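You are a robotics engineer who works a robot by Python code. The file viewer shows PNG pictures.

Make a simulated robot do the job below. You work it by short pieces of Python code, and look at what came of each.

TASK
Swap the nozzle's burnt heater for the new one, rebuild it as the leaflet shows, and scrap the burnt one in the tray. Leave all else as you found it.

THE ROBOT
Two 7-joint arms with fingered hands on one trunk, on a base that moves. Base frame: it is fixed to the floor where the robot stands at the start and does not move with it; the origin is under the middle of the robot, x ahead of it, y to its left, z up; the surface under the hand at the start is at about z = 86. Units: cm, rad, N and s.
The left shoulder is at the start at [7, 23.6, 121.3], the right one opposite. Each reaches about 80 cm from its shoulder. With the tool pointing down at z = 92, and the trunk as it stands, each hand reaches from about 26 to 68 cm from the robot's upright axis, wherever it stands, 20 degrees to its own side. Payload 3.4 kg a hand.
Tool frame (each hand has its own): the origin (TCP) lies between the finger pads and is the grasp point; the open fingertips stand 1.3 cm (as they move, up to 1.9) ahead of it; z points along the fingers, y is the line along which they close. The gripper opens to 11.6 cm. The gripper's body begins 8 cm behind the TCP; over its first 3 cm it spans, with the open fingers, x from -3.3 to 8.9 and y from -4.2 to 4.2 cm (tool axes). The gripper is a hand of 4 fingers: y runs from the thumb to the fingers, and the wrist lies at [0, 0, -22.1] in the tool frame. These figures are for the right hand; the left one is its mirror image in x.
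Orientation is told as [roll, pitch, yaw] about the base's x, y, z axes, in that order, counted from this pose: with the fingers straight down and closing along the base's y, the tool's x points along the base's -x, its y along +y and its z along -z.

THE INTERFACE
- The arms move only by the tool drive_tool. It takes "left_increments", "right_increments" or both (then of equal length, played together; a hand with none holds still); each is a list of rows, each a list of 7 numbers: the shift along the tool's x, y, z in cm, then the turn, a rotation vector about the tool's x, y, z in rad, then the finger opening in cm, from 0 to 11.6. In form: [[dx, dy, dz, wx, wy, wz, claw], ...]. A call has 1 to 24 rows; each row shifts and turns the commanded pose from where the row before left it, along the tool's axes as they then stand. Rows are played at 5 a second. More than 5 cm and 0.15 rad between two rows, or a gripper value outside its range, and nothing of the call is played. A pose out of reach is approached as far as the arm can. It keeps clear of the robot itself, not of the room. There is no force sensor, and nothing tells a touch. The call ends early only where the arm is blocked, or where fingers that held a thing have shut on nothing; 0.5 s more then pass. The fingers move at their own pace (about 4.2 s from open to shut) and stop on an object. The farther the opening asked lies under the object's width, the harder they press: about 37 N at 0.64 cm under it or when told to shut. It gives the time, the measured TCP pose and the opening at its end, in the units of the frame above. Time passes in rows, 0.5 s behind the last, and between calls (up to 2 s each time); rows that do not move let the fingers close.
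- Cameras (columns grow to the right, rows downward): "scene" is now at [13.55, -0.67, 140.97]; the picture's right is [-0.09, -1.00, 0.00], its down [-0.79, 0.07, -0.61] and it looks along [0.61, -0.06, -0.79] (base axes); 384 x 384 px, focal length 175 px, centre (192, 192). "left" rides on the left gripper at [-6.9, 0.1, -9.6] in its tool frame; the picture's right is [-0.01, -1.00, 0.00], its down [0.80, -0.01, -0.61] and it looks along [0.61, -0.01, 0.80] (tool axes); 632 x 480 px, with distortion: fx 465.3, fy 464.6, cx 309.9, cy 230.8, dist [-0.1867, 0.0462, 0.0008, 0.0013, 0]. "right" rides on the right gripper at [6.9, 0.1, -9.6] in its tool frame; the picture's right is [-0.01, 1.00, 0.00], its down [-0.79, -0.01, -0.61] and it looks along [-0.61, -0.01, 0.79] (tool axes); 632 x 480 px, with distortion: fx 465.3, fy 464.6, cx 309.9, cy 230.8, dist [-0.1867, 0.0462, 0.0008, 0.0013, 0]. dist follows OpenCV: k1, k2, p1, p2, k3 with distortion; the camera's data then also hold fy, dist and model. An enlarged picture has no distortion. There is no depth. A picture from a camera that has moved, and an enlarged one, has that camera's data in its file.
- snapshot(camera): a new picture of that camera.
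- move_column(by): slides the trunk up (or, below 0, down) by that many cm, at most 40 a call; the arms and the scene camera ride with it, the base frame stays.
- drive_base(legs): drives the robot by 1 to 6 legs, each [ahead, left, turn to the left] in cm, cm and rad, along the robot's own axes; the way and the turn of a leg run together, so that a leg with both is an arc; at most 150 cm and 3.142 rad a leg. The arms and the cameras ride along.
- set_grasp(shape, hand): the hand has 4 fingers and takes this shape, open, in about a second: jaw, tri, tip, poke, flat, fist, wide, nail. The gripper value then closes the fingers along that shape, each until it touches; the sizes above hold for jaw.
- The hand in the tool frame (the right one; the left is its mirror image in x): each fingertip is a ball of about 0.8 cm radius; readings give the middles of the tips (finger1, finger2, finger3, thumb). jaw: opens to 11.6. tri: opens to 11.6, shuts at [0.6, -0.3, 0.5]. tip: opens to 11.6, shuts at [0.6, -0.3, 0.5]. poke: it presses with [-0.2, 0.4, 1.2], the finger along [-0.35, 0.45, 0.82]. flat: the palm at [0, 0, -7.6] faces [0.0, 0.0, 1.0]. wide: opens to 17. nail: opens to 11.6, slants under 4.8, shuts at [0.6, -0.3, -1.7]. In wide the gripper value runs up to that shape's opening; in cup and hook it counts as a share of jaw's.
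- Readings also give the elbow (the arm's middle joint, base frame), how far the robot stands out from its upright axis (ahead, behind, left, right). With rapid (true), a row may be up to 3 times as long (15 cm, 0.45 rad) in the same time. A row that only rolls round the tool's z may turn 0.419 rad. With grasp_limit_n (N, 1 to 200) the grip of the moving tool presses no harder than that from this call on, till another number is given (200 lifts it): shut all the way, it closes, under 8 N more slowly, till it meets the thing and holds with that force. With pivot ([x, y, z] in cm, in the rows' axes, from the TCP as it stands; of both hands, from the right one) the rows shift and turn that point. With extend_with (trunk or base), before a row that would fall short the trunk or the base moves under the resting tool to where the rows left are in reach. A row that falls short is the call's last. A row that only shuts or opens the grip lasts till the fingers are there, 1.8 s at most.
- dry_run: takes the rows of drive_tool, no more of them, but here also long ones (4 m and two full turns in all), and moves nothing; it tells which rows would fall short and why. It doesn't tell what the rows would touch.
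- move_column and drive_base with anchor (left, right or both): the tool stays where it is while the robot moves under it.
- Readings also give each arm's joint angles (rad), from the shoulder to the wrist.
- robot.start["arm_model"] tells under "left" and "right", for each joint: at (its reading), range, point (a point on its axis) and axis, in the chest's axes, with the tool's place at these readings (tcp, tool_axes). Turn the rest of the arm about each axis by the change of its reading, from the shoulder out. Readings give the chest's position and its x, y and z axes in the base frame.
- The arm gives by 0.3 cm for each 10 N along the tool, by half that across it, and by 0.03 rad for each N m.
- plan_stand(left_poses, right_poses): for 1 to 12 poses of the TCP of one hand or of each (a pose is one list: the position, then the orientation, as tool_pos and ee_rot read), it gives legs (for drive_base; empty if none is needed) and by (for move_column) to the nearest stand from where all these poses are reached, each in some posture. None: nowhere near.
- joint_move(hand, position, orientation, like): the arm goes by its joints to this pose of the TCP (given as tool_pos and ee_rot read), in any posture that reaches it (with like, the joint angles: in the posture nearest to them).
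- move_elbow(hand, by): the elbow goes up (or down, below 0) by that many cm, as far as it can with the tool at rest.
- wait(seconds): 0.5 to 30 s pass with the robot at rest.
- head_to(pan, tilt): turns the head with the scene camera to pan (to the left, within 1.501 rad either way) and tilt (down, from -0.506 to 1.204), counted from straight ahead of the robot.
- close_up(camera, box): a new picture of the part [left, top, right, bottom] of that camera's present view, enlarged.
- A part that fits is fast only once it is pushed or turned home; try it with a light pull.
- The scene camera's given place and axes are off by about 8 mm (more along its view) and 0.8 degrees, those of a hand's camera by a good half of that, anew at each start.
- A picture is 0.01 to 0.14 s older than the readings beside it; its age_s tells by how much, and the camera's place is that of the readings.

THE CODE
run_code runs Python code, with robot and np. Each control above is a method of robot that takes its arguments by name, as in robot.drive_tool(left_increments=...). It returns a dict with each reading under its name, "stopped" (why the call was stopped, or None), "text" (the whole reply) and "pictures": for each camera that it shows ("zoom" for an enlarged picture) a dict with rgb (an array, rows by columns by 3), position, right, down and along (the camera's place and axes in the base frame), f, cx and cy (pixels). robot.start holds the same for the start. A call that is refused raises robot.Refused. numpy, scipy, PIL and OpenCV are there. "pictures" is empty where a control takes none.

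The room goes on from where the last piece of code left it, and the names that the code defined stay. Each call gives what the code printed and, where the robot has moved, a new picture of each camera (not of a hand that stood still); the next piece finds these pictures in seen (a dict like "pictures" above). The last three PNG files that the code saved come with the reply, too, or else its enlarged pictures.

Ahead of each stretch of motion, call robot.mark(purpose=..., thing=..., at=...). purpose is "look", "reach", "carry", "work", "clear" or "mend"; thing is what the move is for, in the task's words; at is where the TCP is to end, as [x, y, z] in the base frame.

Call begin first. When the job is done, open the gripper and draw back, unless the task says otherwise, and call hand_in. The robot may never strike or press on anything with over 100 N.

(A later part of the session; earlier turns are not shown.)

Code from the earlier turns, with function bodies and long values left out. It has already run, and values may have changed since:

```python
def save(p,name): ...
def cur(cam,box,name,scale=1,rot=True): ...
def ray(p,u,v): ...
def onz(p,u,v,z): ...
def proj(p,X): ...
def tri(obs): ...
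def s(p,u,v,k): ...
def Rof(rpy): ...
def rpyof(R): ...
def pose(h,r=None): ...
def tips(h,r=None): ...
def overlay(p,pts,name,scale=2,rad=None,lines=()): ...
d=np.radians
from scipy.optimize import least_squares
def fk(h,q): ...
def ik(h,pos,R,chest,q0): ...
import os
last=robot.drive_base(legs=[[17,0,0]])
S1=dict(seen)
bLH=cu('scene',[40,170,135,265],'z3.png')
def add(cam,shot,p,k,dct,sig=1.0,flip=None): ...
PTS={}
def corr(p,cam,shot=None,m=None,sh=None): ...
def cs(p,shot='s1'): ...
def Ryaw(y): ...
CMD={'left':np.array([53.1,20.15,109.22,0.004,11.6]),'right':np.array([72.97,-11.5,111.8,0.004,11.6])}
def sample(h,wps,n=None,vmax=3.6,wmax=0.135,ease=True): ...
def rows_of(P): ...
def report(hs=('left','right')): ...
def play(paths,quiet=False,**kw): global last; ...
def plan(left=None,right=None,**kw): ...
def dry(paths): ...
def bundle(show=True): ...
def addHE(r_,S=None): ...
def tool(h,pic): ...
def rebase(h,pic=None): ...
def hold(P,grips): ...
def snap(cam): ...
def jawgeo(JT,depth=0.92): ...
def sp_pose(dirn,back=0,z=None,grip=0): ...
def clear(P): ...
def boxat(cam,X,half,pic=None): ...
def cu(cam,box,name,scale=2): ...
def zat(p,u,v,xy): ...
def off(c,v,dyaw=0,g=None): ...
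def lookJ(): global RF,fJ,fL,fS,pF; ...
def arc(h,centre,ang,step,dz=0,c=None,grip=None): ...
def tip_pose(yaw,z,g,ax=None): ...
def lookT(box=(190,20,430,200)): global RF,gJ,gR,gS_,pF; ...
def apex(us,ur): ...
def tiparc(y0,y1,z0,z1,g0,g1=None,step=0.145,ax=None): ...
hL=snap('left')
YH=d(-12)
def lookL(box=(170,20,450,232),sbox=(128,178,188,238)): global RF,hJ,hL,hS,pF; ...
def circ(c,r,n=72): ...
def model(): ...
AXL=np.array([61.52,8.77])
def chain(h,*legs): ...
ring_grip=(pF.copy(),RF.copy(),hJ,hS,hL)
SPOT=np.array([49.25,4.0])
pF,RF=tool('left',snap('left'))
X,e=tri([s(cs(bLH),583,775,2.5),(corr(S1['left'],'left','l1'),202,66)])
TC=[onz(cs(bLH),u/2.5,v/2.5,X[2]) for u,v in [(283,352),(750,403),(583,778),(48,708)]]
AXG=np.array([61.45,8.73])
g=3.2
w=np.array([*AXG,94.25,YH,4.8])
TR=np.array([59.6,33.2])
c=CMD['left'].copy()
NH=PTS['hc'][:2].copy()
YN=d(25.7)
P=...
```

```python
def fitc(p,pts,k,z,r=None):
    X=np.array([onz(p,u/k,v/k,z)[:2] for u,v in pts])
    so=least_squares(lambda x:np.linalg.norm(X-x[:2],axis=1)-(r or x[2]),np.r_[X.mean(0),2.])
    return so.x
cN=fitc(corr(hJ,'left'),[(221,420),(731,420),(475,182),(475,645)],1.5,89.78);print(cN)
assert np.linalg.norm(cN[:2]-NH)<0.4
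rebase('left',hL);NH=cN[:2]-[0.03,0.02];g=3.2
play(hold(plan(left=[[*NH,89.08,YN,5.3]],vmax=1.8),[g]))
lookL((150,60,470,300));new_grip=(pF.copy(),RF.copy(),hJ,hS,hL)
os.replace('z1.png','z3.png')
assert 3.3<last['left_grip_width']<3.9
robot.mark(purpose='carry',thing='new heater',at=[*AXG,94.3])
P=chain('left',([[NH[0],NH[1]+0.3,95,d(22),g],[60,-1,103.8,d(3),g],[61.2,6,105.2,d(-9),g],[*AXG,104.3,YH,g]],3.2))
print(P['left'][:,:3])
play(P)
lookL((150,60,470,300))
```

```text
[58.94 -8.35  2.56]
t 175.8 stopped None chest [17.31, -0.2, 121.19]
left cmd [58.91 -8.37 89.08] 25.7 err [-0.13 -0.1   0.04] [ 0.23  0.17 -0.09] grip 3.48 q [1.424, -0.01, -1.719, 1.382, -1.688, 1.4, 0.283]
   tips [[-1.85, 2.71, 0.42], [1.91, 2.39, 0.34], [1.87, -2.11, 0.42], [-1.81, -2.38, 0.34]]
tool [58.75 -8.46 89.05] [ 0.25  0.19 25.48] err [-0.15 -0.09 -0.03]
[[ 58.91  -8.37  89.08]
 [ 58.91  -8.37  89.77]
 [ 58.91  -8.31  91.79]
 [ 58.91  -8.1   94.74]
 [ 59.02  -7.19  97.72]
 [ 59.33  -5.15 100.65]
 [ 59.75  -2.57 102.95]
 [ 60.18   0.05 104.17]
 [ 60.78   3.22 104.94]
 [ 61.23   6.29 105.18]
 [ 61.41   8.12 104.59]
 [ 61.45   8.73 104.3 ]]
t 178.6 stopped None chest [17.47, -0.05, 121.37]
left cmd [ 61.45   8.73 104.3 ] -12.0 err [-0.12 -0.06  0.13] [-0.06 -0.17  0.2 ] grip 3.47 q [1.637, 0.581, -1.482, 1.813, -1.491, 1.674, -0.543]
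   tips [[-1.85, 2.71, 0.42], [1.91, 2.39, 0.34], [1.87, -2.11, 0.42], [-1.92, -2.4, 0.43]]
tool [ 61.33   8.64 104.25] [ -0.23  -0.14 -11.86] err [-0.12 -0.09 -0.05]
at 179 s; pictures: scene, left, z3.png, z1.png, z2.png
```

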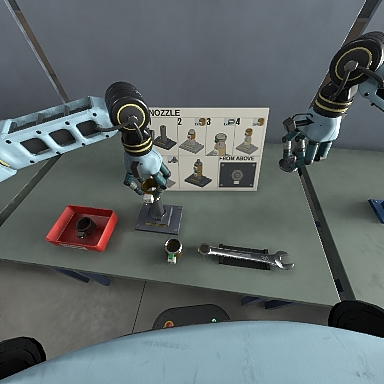

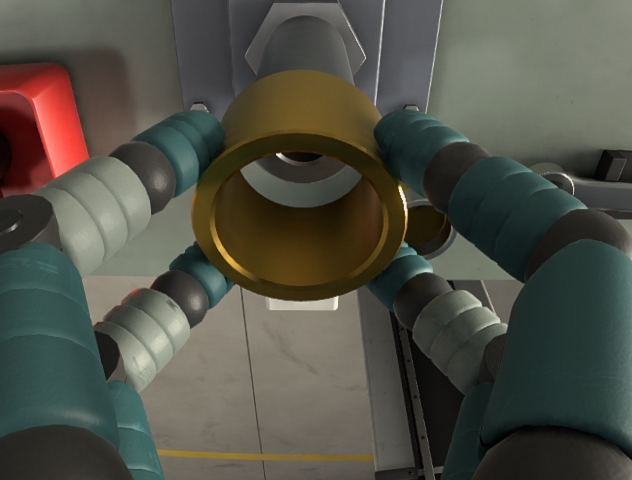

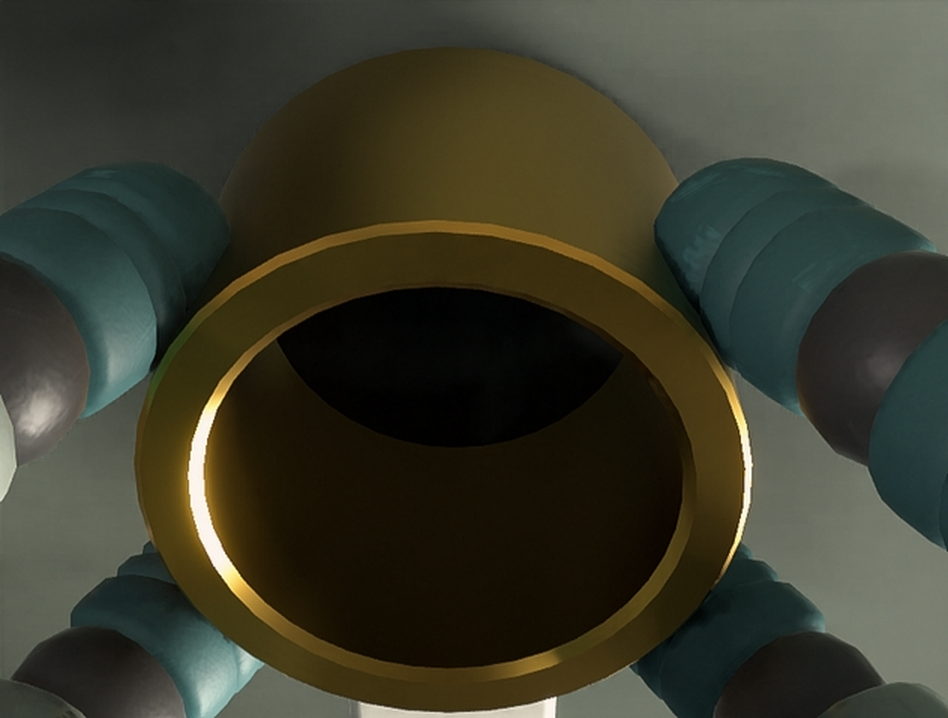

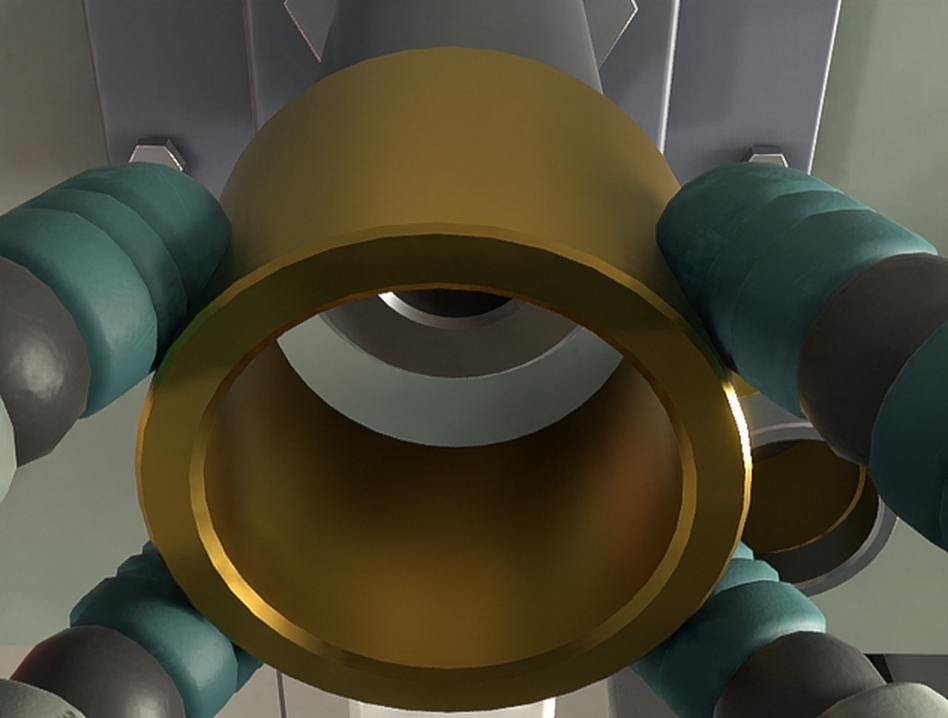

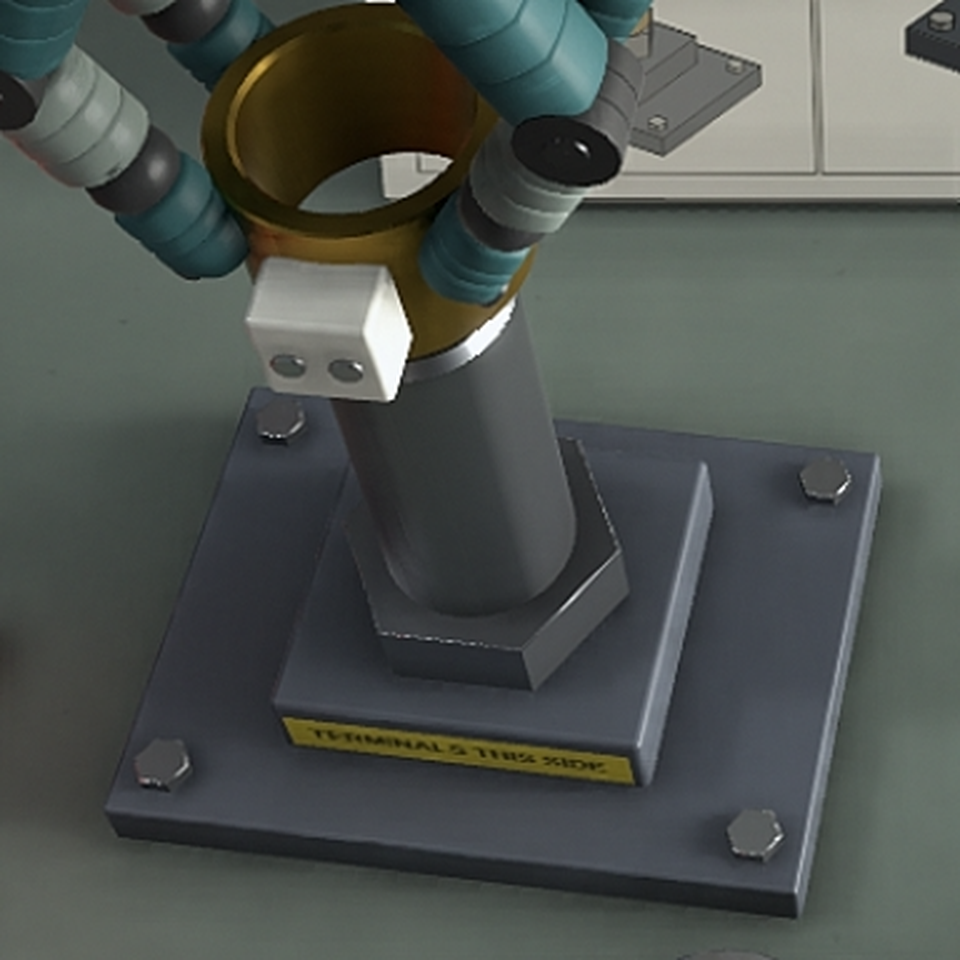

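```python
pc=corr(hJ,'left')
a1=fitc(pc,[(135,475),(752,470),(447,222),(447,712)],1.5,pF[2]+0.72)
a2=fitc(pc,[(220,200),(447,47),(680,185),(300,97),(600,95)],1.5,pF[2]-3.15)
a3=fitc(pc,[(277,340),(450,447),(622,357),(340,411),(560,415)],1.5,pF[2]-3.15)
b1=fitc(pc,[(325,315),(450,377),(585,328)],1.5,100.15,1.77);b2=fitc(pc,[(378,293),(450,328),(520,303)],1.5,100.15,1.1)
print(a1,a2,a3,b1,b2)
overlay(corr(hS,'scene'),[],'z2.png',2.5,lines=[circ([*a1[:2],pF[2]+0.72],2.56),circ([*AXL,99.9],1.95),circ([*AXL,91.02],1.95)])
```

```text
[61.58  8.72  2.53] [61.44  8.7   2.61] [61.5   8.69  2.04] [61.52  8.61  2.  ] [61.59  8.67  2.  ]
at 179 s; pictures: z2.png
```

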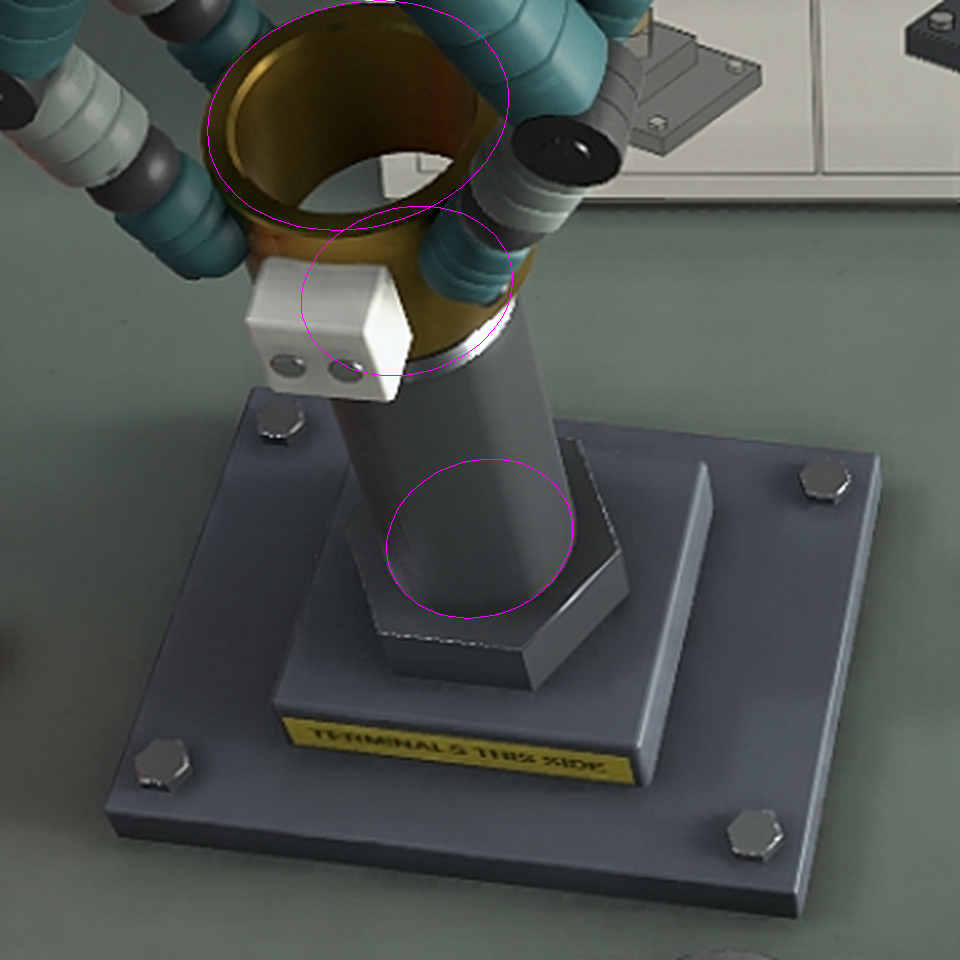

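```python
rebase('left',hL);c=CMD['left'].copy()
play(chain('left',([off(c,[0.03,-0.03,-1.7])],0.45)))
lookL((150,60,470,300))
assert abs(pF[2]-CMD['left'][2])<0.3
c=CMD['left'].copy();w=c.copy();w[2]=94.9;w2=c.copy();w2[2]=94.2
play(chain('left',([w],1.1),([w2],0.35)))
lookL((150,60,470,300))
```

```text
t 180.1 stopped None chest [17.44, -0.03, 121.37]
left cmd [ 61.36   8.61 102.55] -12.0 err [-0.03  0.17  0.11] [-0.06 -0.06  0.2 ] grip 3.47 q [1.609, 0.579, -1.503, 1.817, -1.52, 1.646, -0.541]
   tips [[-1.85, 2.71, 0.42], [1.91, 2.39, 0.34], [1.87, -2.11, 0.42], [-1.92, -2.4, 0.43]]
tool [ 61.32   8.6  102.74] [ -0.17  -0.06 -11.79] err [-0.04 -0.01  0.2 ]
t 182.7 stopped None chest [17.51, -0.0, 121.37]
left cmd [61.36  8.61 94.2 ] -12.0 err [-0.13  0.09  0.16] [-0.06 -0.17  0.2 ] grip 3.47 q [1.473, 0.579, -1.602, 1.817, -1.674, 1.506, -0.539]
   tips [[-1.85, 2.71, 0.42], [1.91, 2.39, 0.34], [1.87, -2.11, 0.42], [-1.92, -2.4, 0.43]]
tool [61.27  8.5  94.4 ] [ -0.    -0.09 -11.63] err [-0.09 -0.1   0.2 ]
at 183 s; pictures: scene, left, z1.png, z2.png
```

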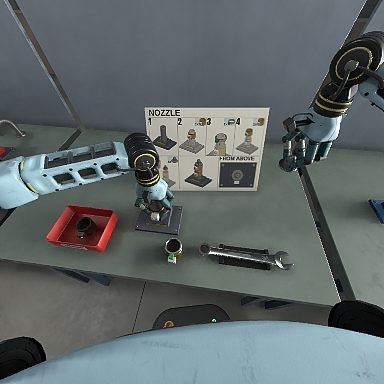

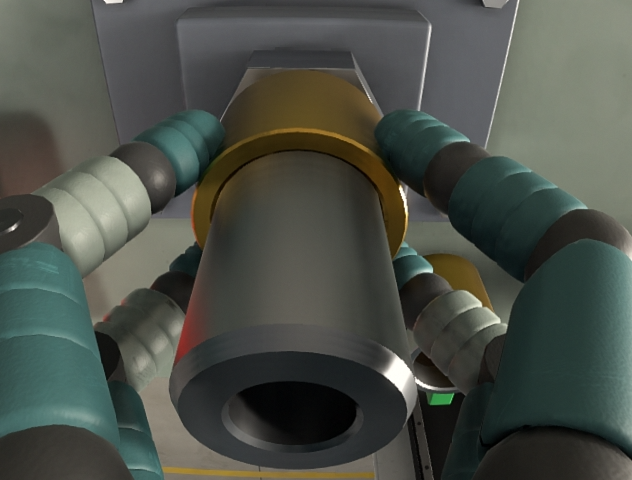

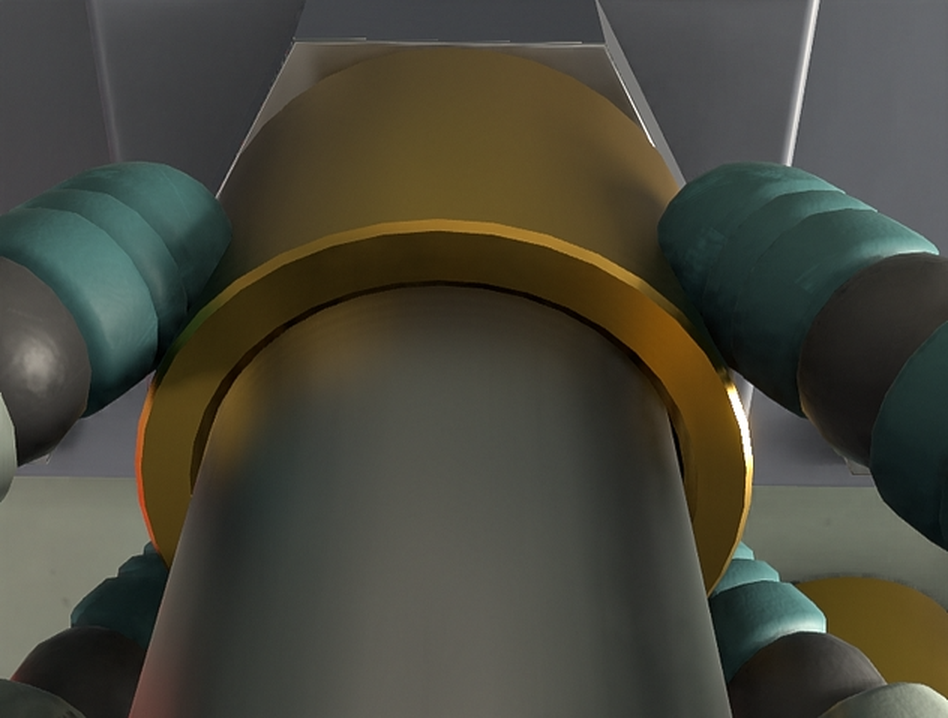

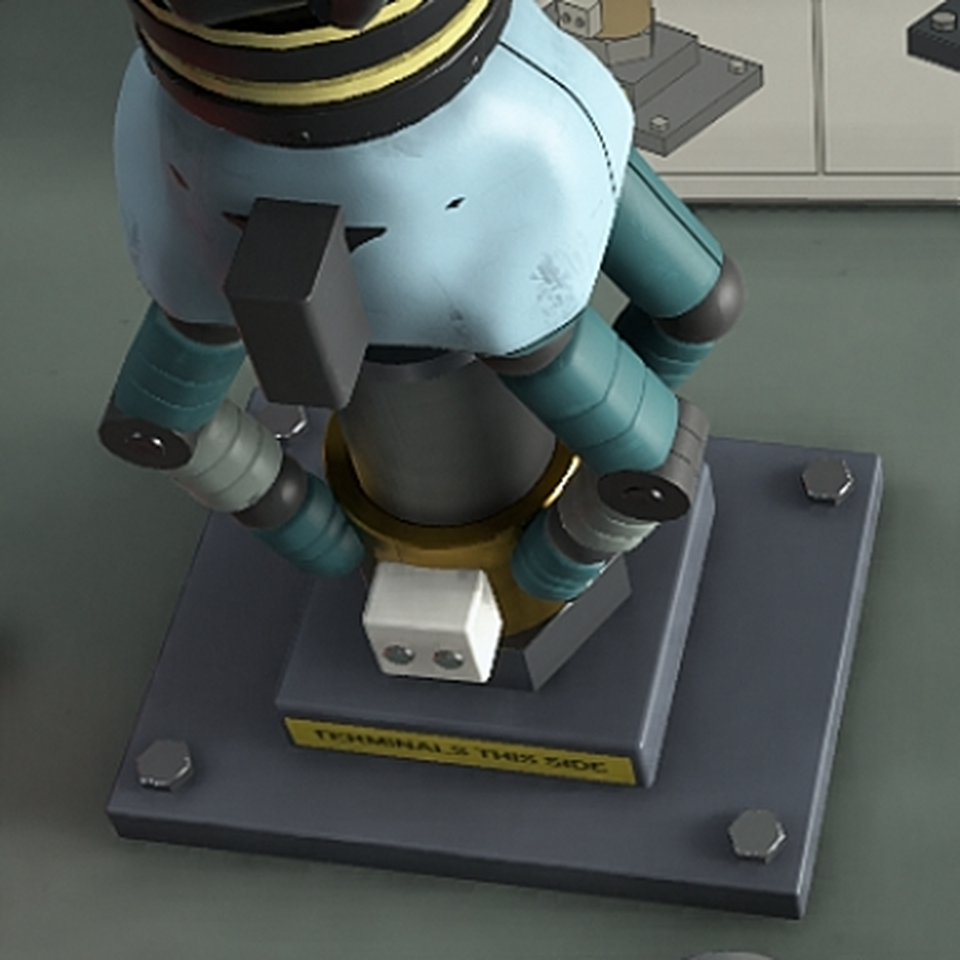

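```python
c=CMD['left'].copy();g=5.5
robot.mark(purpose='clear',thing='new heater',at=[*AXG,103])
play({'left':np.vstack([c,off(c,0,g=g)])},quiet=True)
rebase('left',snap('left'));c=CMD['left'].copy()
RS=np.array([49.35,4.0])
robot.mark(purpose='reach',thing='sensor ring',at=[*RS,90.9])
P=chain('left',([[*c[:2],102.3,YH,g],[58,7.5,103.5,YH,g],[52,5,101.3,YH,g],[*RS,95.5,YH,g],[*RS,91.0,YH,5.2]],3))
play(P)
lookL((150,60,470,300))
```

```text
t 187.2 stopped None chest [17.42, -0.07, 121.33]
left cmd [49.35  4.   91.  ] -12.0 err [ 0.11 -0.11 -0.13] [0.11 0.23 0.2 ] grip 5.2 q [1.44, 0.492, -1.731, 2.131, -1.787, 1.445, -0.12]
   tips [[-1.9, 3.4, 0.43], [1.88, 3.4, 0.48], [1.95, -3.38, 0.4], [-1.89, -3.43, 0.39]]
tool [49.59  3.87 90.98] [ -0.04   0.09 -11.8 ] err [ 0.24 -0.13 -0.02]
at 187 s; pictures: scene, left, z1.png, z2.png
```

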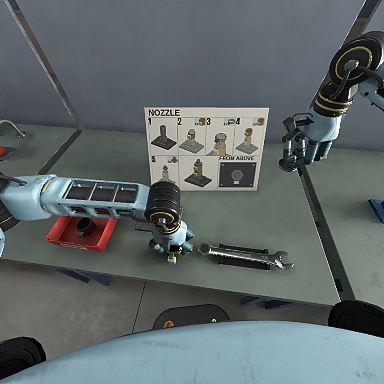

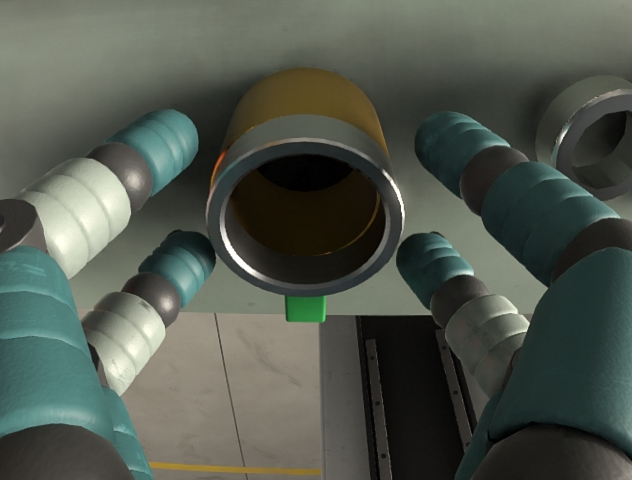

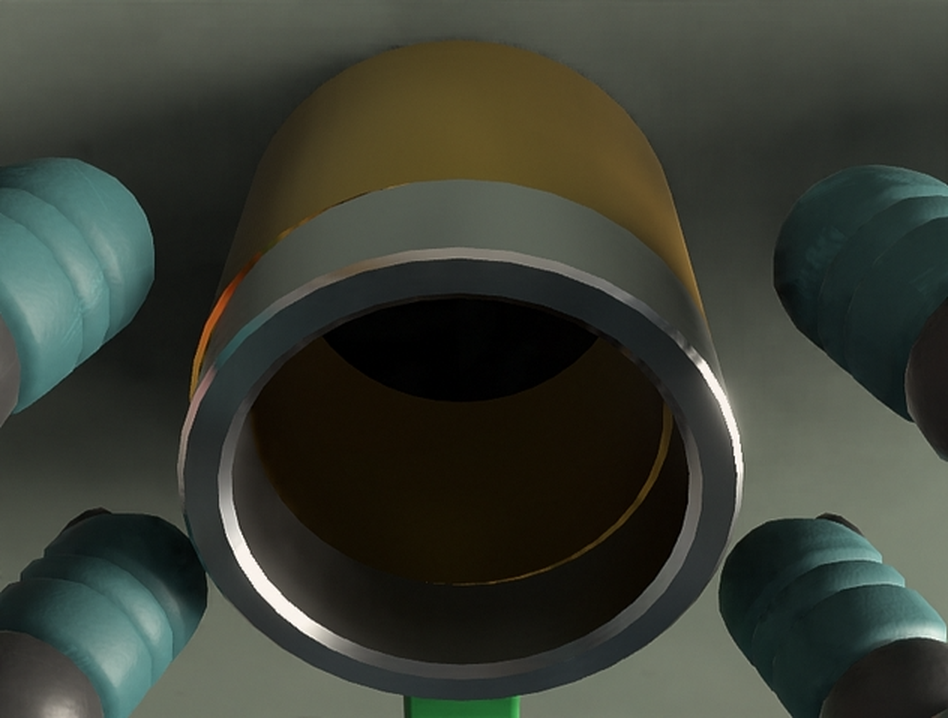

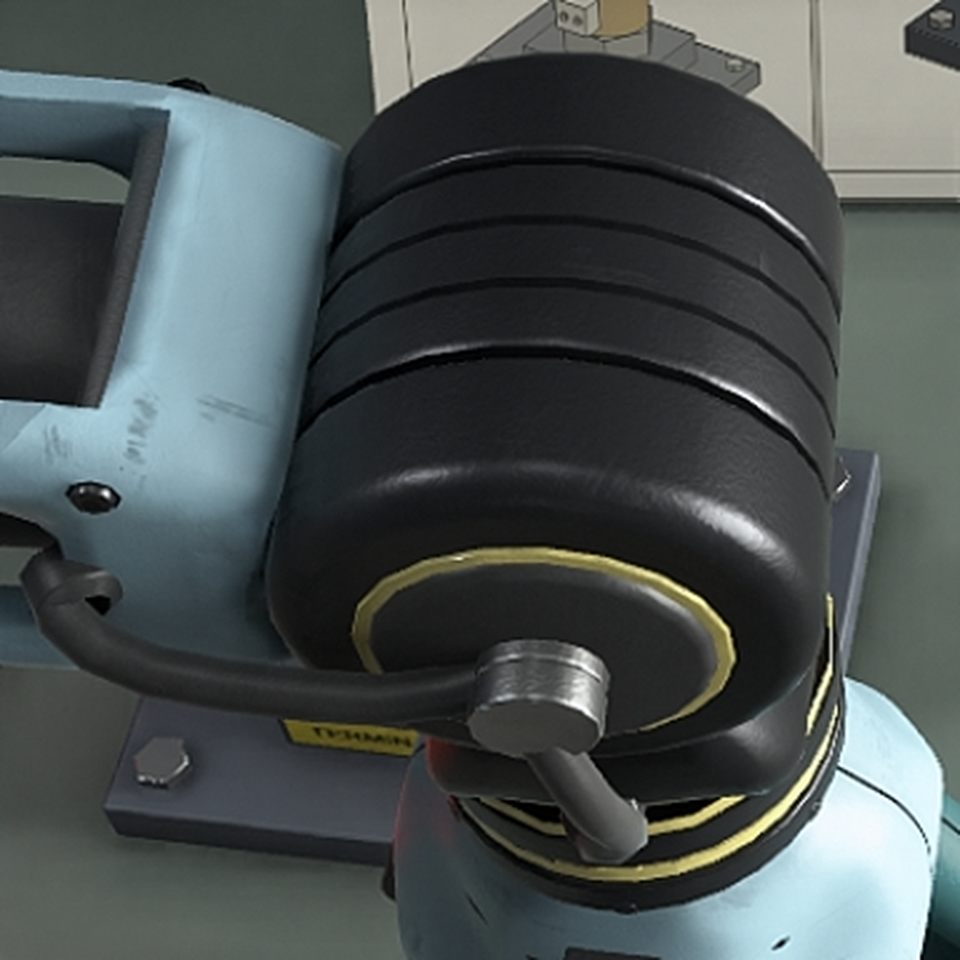

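```python
rebase('left',hL);c=CMD['left'].copy();g=3.1
w=off(c,[-0.24,0.08,-0.08],g=4.7)
play({'left':np.vstack([c,w,off(w,0,g=g)])})
lookL((150,60,470,300));ring_grip2=(pF.copy(),RF.copy(),hJ,hS,hL);os.replace('z1.png','z3.png')
robot.mark(purpose='carry',thing='sensor ring',at=[*AXG,96.1])
P=chain('left',([[*w[:2],95,YH,g],[52,5,101,YH,g],[58,7.5,103.4,YH,g],[*AXG,102.2,YH,g]],3))
Q=P['left'];print(Q[:,:3])
play({'left':Q[:5]});Qrest=Q[4:]
lookL((150,60,470,300),boxat('scene',[*SPOT,90],30))
```

```text
t 188.7 stopped None chest [17.42, -0.06, 121.33]
left cmd [49.35  3.95 90.9 ] -12.0 err [-0.21  0.1  -0.  ] [0.11 0.11 0.2 ] grip 3.37 q [1.44, 0.494, -1.733, 2.143, -1.792, 1.447, -0.108]
   tips [[-1.92, 2.21, 0.39], [1.89, 2.22, 0.38], [1.84, -2.29, 0.35], [-1.85, -2.42, 0.28]]
tool [49.17  3.98 90.82] [  0.06   0.15 -11.63] err [-0.18  0.03 -0.08]
[[ 49.35   3.95  90.9 ]
 [ 49.35   3.95  91.59]
 [ 49.35   3.95  93.59]
 [ 49.61   4.05  96.71]
 [ 51.09   4.64  99.91]
 [ 53.14   5.48 101.84]
 [ 56.18   6.77 103.14]
 [ 59.07   7.9  103.26]
 [ 60.85   8.53 102.54]
 [ 61.45   8.73 102.2 ]]
t 191.0 stopped None chest [17.43, -0.07, 121.33]
left cmd [51.09  4.64 99.91] -12.0 err [ 0.01 -0.02  0.06] [0.11 0.11 0.2 ] grip 3.37 q [1.58, 0.529, -1.546, 2.136, -1.55, 1.59, -0.173]
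   tips [[-1.92, 2.21, 0.39], [1.89, 2.22, 0.38], [1.84, -2.29, 0.35], [-1.9, -2.31, 0.27]]
tool [51.25  4.56 99.95] [  0.     0.21 -11.77] err [ 0.15 -0.07  0.04]
at 191 s; pictures: scene, left, z3.png, z1.png, z2.png
```

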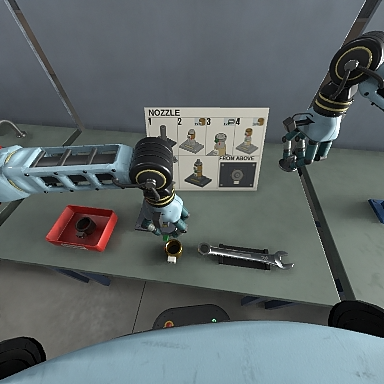

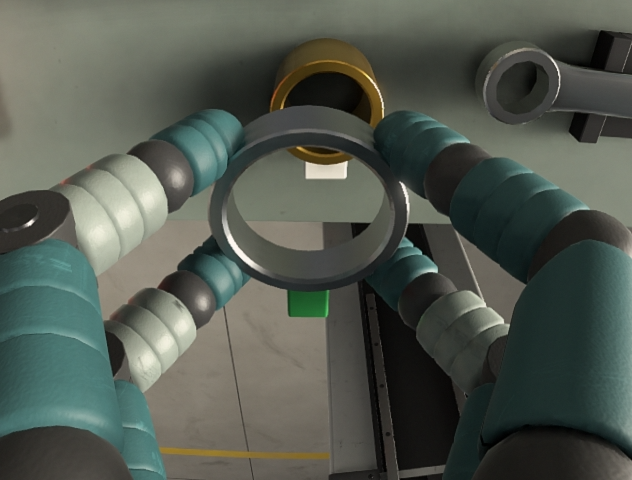

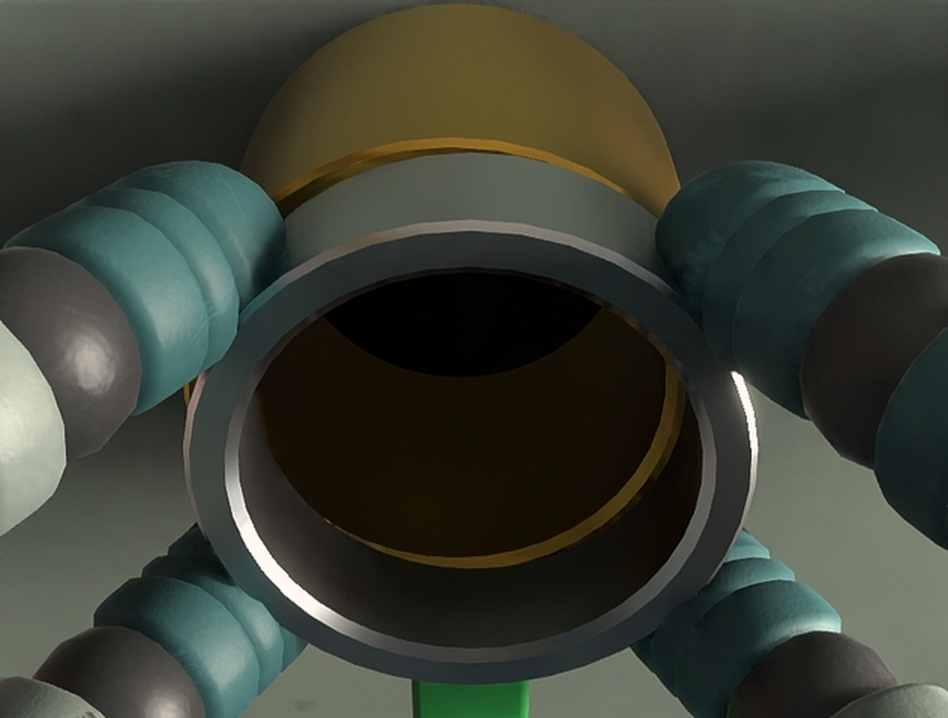

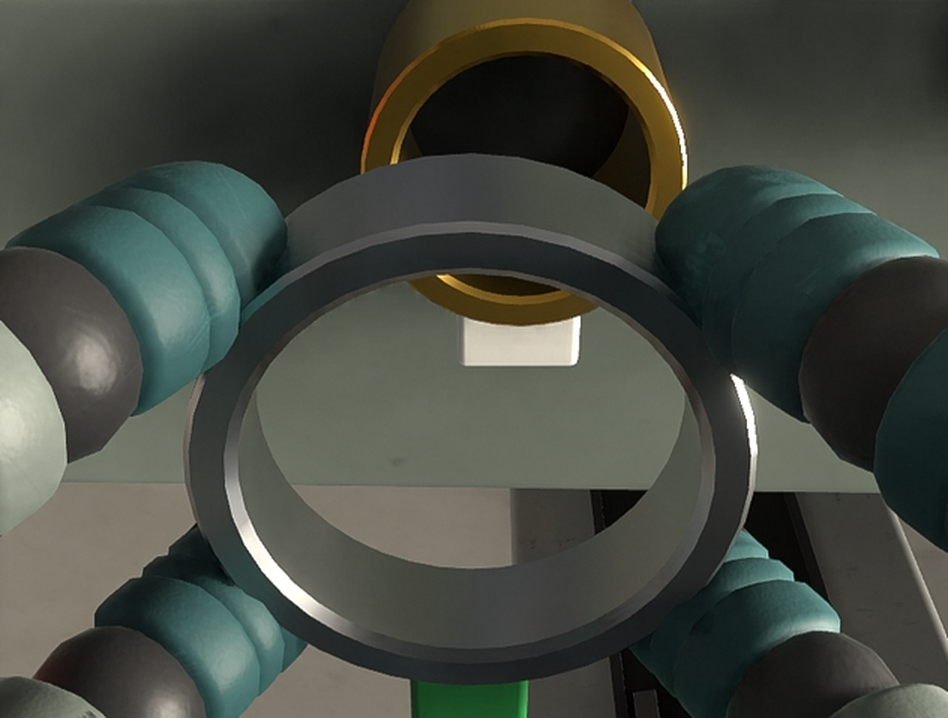

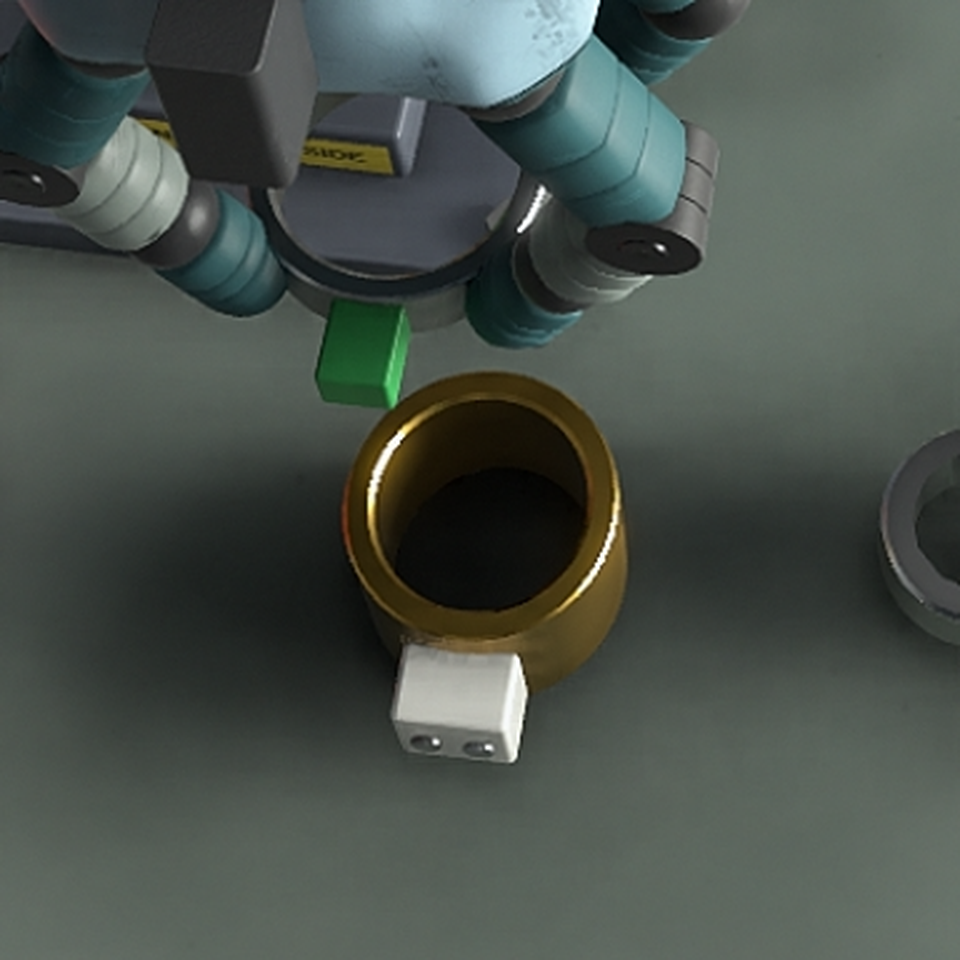

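```python
cU=fitc(corr(hJ,'left'),[(361,160),(688,165),(527,18),(520,325)],1.5,89.78);print('good heater',cU)
play({'left':Qrest})
lookL((150,60,470,300));print(ring_grip[0])
```

```text
good heater [49.35  3.97  2.57]
t 192.7 stopped None chest [17.44, -0.04, 121.33]
left cmd [ 61.45   8.73 102.2 ] -12.0 err [0.02 0.17 0.12] [0.11 0.23 0.2 ] grip 3.37 q [1.602, 0.588, -1.506, 1.819, -1.525, 1.642, -0.548]
   tips [[-1.92, 2.21, 0.39], [1.89, 2.22, 0.38], [1.84, -2.29, 0.35], [-1.9, -2.31, 0.27]]
tool [ 61.4    8.94 102.24] [ -0.04   0.05 -11.82] err [-0.05  0.21  0.04]
[61.39  8.79 96.06]
at 193 s; pictures: scene, left, z1.png, z2.png
```

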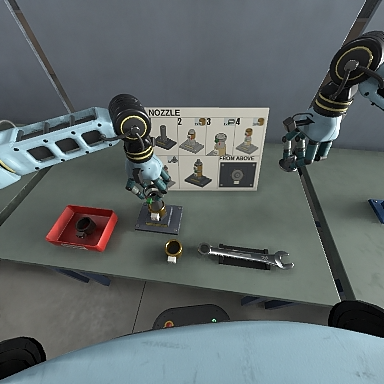

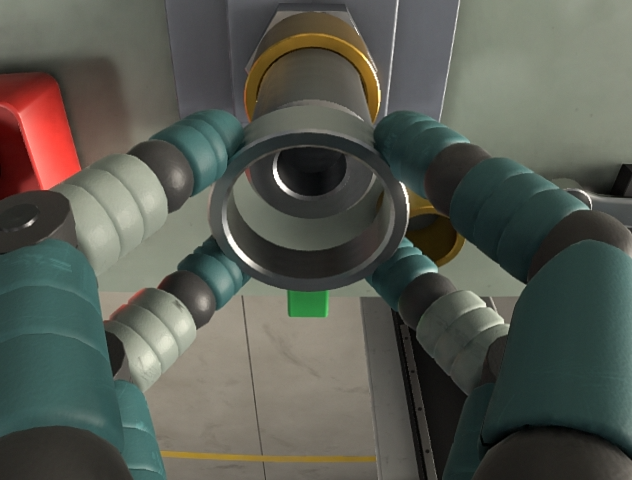

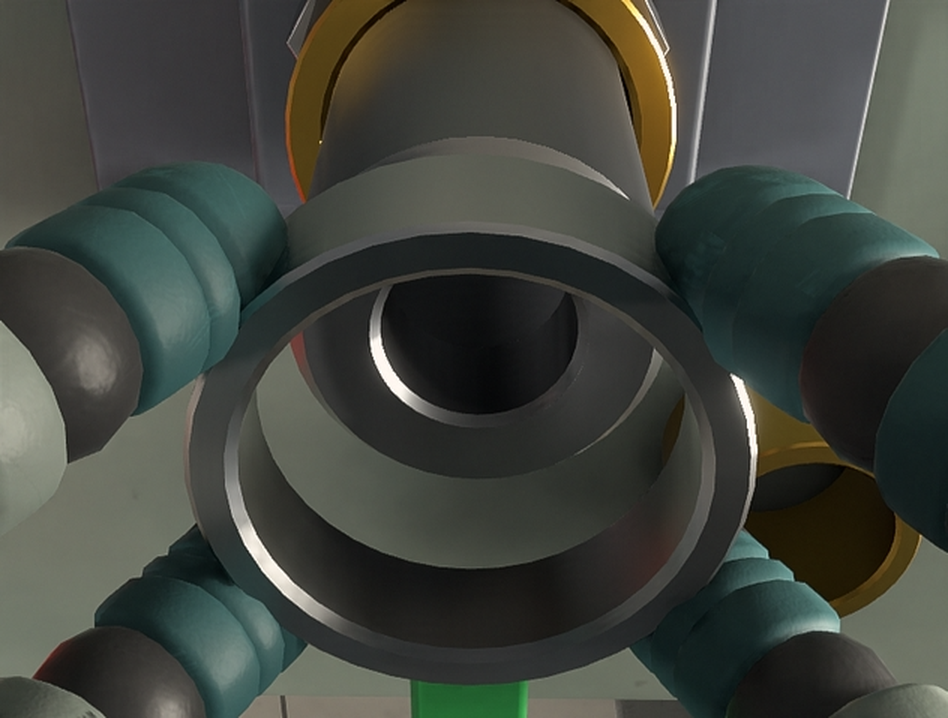

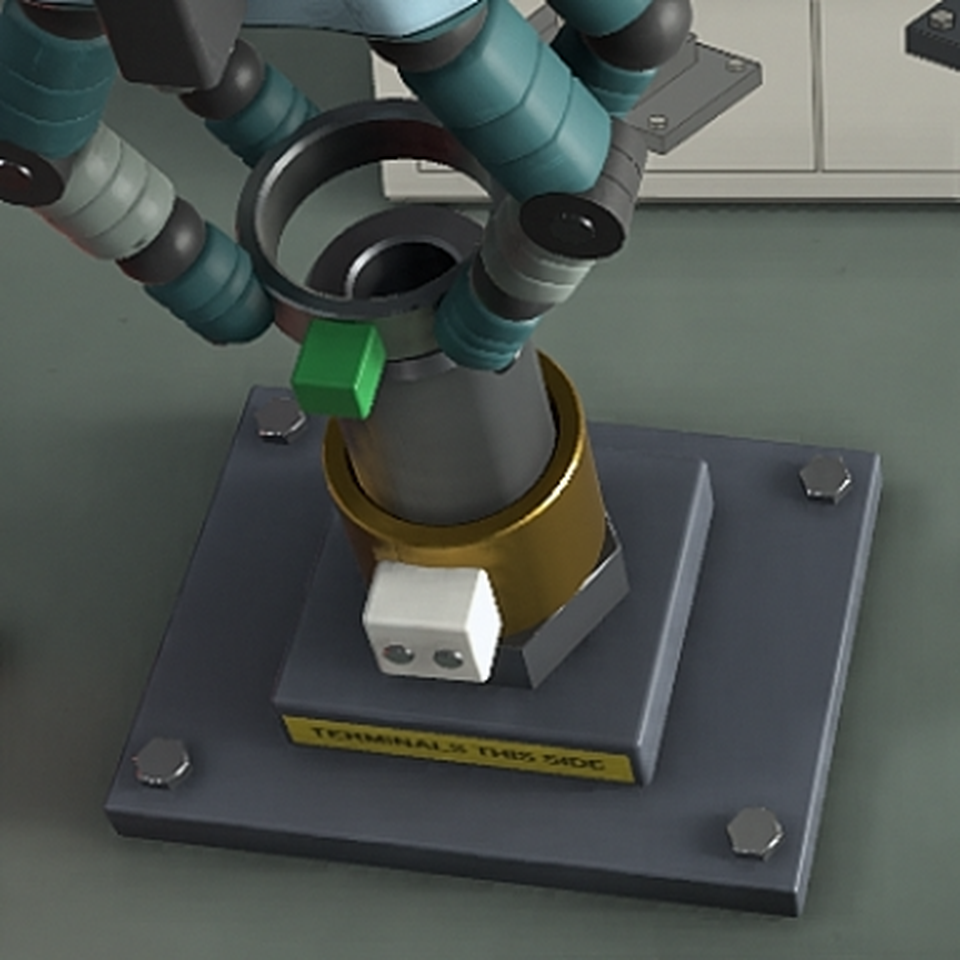

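```python
pc=corr(hJ,'left')
a1=fitc(pc,[(184,450),(758,450),(472,222),(472,683)],1.5,pF[2]+0.1)
b1=fitc(pc,[(369,330),(590,330),(478,427)],1.5,100.15)
print(a1,b1);dl=b1[:2]-a1[:2];assert np.linalg.norm(dl)<0.25
rebase('left',hL);c=CMD['left'].copy()
play(chain('left',([off(c,[*dl,-0.7]),off(c,[*dl,-1.9])],0.45)))
lookL((150,60,470,300))
assert abs(pF[2]-CMD['left'][2])<0.3
c=CMD['left'].copy();w=c.copy();w[2]=96.7;w2=c.copy();w2[2]=96.02
play(chain('left',([w],1.0),([w2],0.35)))
lookL((150,60,470,300))
```

```text
[61.35  8.84  2.5 ] [61.55  8.71  1.11]
t 194.3 stopped None chest [17.45, -0.04, 121.33]
left cmd [ 61.59   8.82 100.34] -12.0 err [-0.08 -0.15 -0.  ] [0.11 0.11 0.2 ] grip 3.36 q [1.571, 0.583, -1.529, 1.815, -1.56, 1.611, -0.548]
   tips [[-1.92, 2.21, 0.39], [1.89, 2.22, 0.38], [1.84, -2.29, 0.35], [-1.92, -2.36, 0.28]]
tool [ 61.47   8.67 100.44] [  0.03   0.12 -11.77] err [-0.13 -0.14  0.09]
t 196.2 stopped None chest [17.39, -0.08, 121.07]
left cmd [61.59  8.82 96.02] -12.0 err [-0.12  0.09  0.09] [0.11 0.23 0.2 ] grip 3.4 q [1.525, 0.579, -1.607, 1.808, -1.621, 1.522, -0.55]
   tips [[-1.92, 2.21, 0.39], [1.89, 2.22, 0.38], [1.84, -2.29, 0.35], [-1.89, -2.29, 0.36]]
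tool [61.54  8.81 96.07] [  0.12   0.22 -11.72] err [-0.05 -0.01  0.05]
at 196 s; pictures: scene, left, z1.png, z2.png
```

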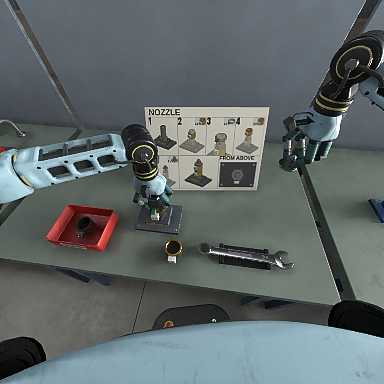

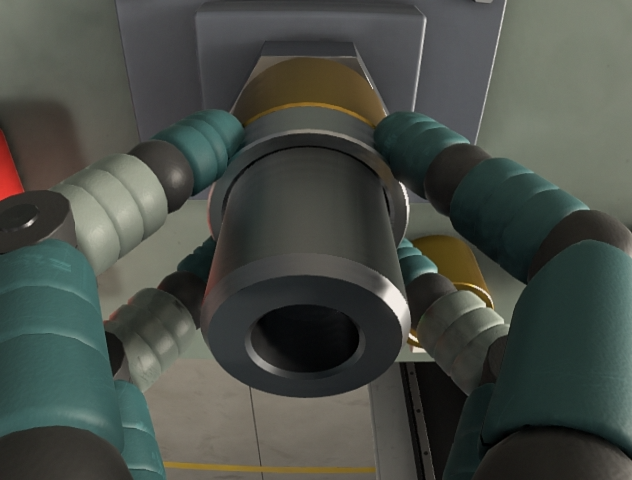

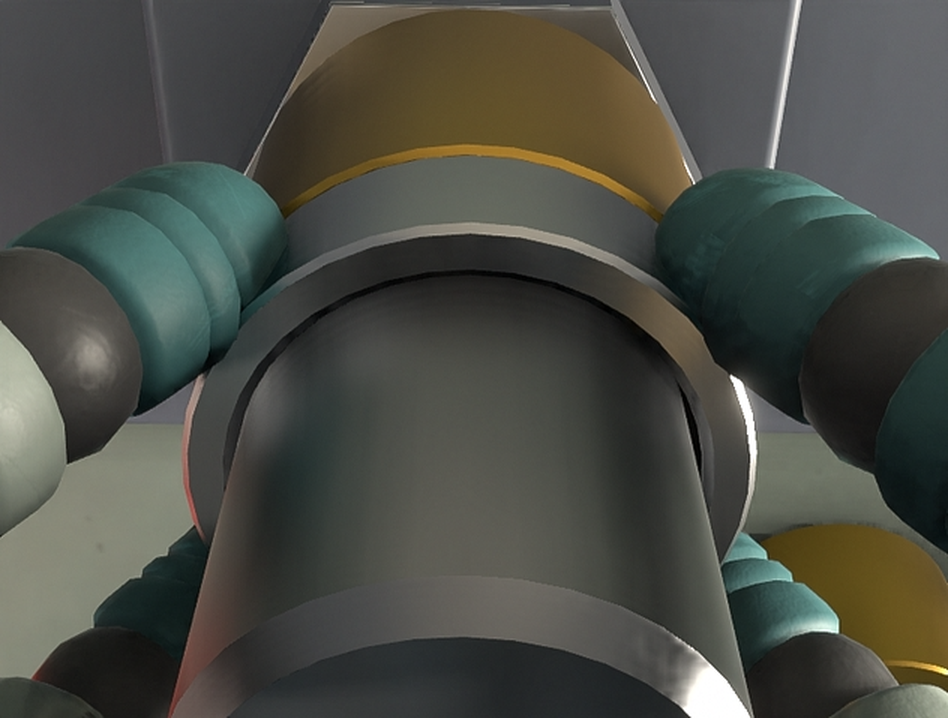

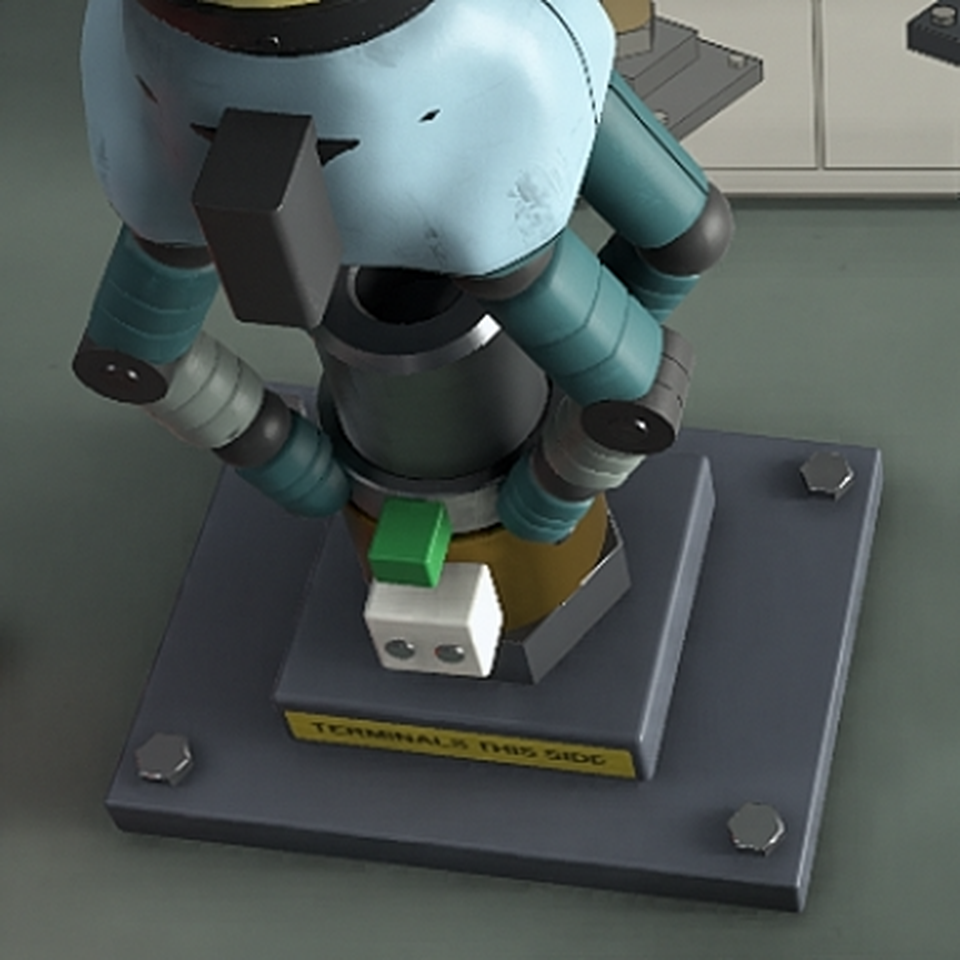

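```python
c=CMD['left'].copy();g=5.6
robot.mark(purpose='clear',thing='sensor ring',at=[*AXG,103])
play({'left':np.vstack([c,off(c,0,g=g)])},quiet=True)
rebase('left',snap('left'));c=CMD['left'].copy()
US=cU[:2]-[0.15,0]
robot.mark(purpose='reach',thing='upper heater',at=[*US,89.05])
P=chain('left',([[*c[:2],102.3,YH,g],[58,7.5,103.5,YH,g],[52,5,101.3,YH,g],[*US,95.5,YH,g],[*US,89.1,YH,5.4]],3))
play(P)
lookL((150,60,470,300))
e=pF[:2]-(cU[:2]-[0.08,0]);print('offset',e)
rebase('left',hL);c=CMD['left'].copy();g=3.2
if np.linalg.norm(e)>0.15:
    w=off(c,[*-e,0],g=4.9);play({'left':np.vstack([c,w,off(w,0,g=g)])})
else:
    play({'left':np.vstack([c,off(c,0,g=g)])})
lookL((150,60,470,300));up_grip2=(pF.copy(),RF.copy(),hJ,hS,hL);os.replace('z1.png','z3.png')
assert 3.3<last['left_grip_width']<3.9
c=CMD['left'].copy()
robot.mark(purpose='carry',thing='upper heater',at=[*AXG,99.45])
P=chain('left',([[*c[:2],95,YH,g],[52,5,102.5,YH,g],[58,7.5,105.3,YH,g],[*AXG,104.3,YH,g]],3))
print(P['left'][:,:3]);play(P)
lookL((150,60,470,300))
```

```text
t 200.6 stopped None chest [17.44, -0.1, 121.3]
left cmd [49.2   3.97 89.1 ] -12.0 err [-0.25  0.13  0.11] [0.11 0.23 0.2 ] grip 5.5 q [1.414, 0.489, -1.768, 2.133, -1.834, 1.419, -0.105]
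   tips [[-1.92, 3.51, 0.34], [1.94, 3.63, 0.51], [1.87, -3.57, 0.33], [-1.91, -3.46, 0.45]]
tool [48.87  3.96 89.14] [  0.03   0.28 -11.84] err [-0.32 -0.01  0.04]
offset [-0.39 -0.01]
t 201.9 stopped None chest [17.45, -0.1, 121.3]
left cmd [49.27  3.97 89.14] -12.0 err [0.07 0.04 0.04] [0.11 0.23 0.2 ] grip 3.71 q [1.415, 0.489, -1.765, 2.119, -1.829, 1.419, -0.117]
   tips [[-1.97, 2.34, 0.32], [1.84, 2.39, 0.42], [1.97, -2.45, 0.28], [-1.94, -2.31, 0.23]]
tool [49.42  3.89 89.26] [  0.01   0.23 -11.81] err [ 0.15 -0.08  0.12]
[[ 49.27   3.97  89.14]
 [ 49.27   3.97  89.82]
 [ 49.27   3.97  91.83]
 [ 49.27   3.97  94.93]
 [ 49.85   4.19  98.34]
 [ 51.26   4.71 101.48]
 [ 53.15   5.47 103.5 ]
 [ 56.14   6.75 104.98]
 [ 59.03   7.88 105.2 ]
 [ 60.84   8.52 104.6 ]
 [ 61.45   8.73 104.3 ]]
t 204.4 stopped None chest [17.44, -0.17, 121.18]
left cmd [ 61.45   8.73 104.3 ] -12.0 err [ 0.25  0.   -0.04] [0.   0.29 0.2 ] grip 3.64 q [1.628, 0.576, -1.477, 1.798, -1.492, 1.681, -0.552]
   tips [[-1.97, 2.34, 0.32], [1.85, 2.28, 0.39], [1.97, -2.45, 0.28], [-2.03, -2.29, 0.32]]
tool [ 61.51   8.76 104.34] [  0.01   0.28 -11.75] err [0.06 0.03 0.04]
at 204 s; pictures: scene, left, z3.png, z1.png, z2.png
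```

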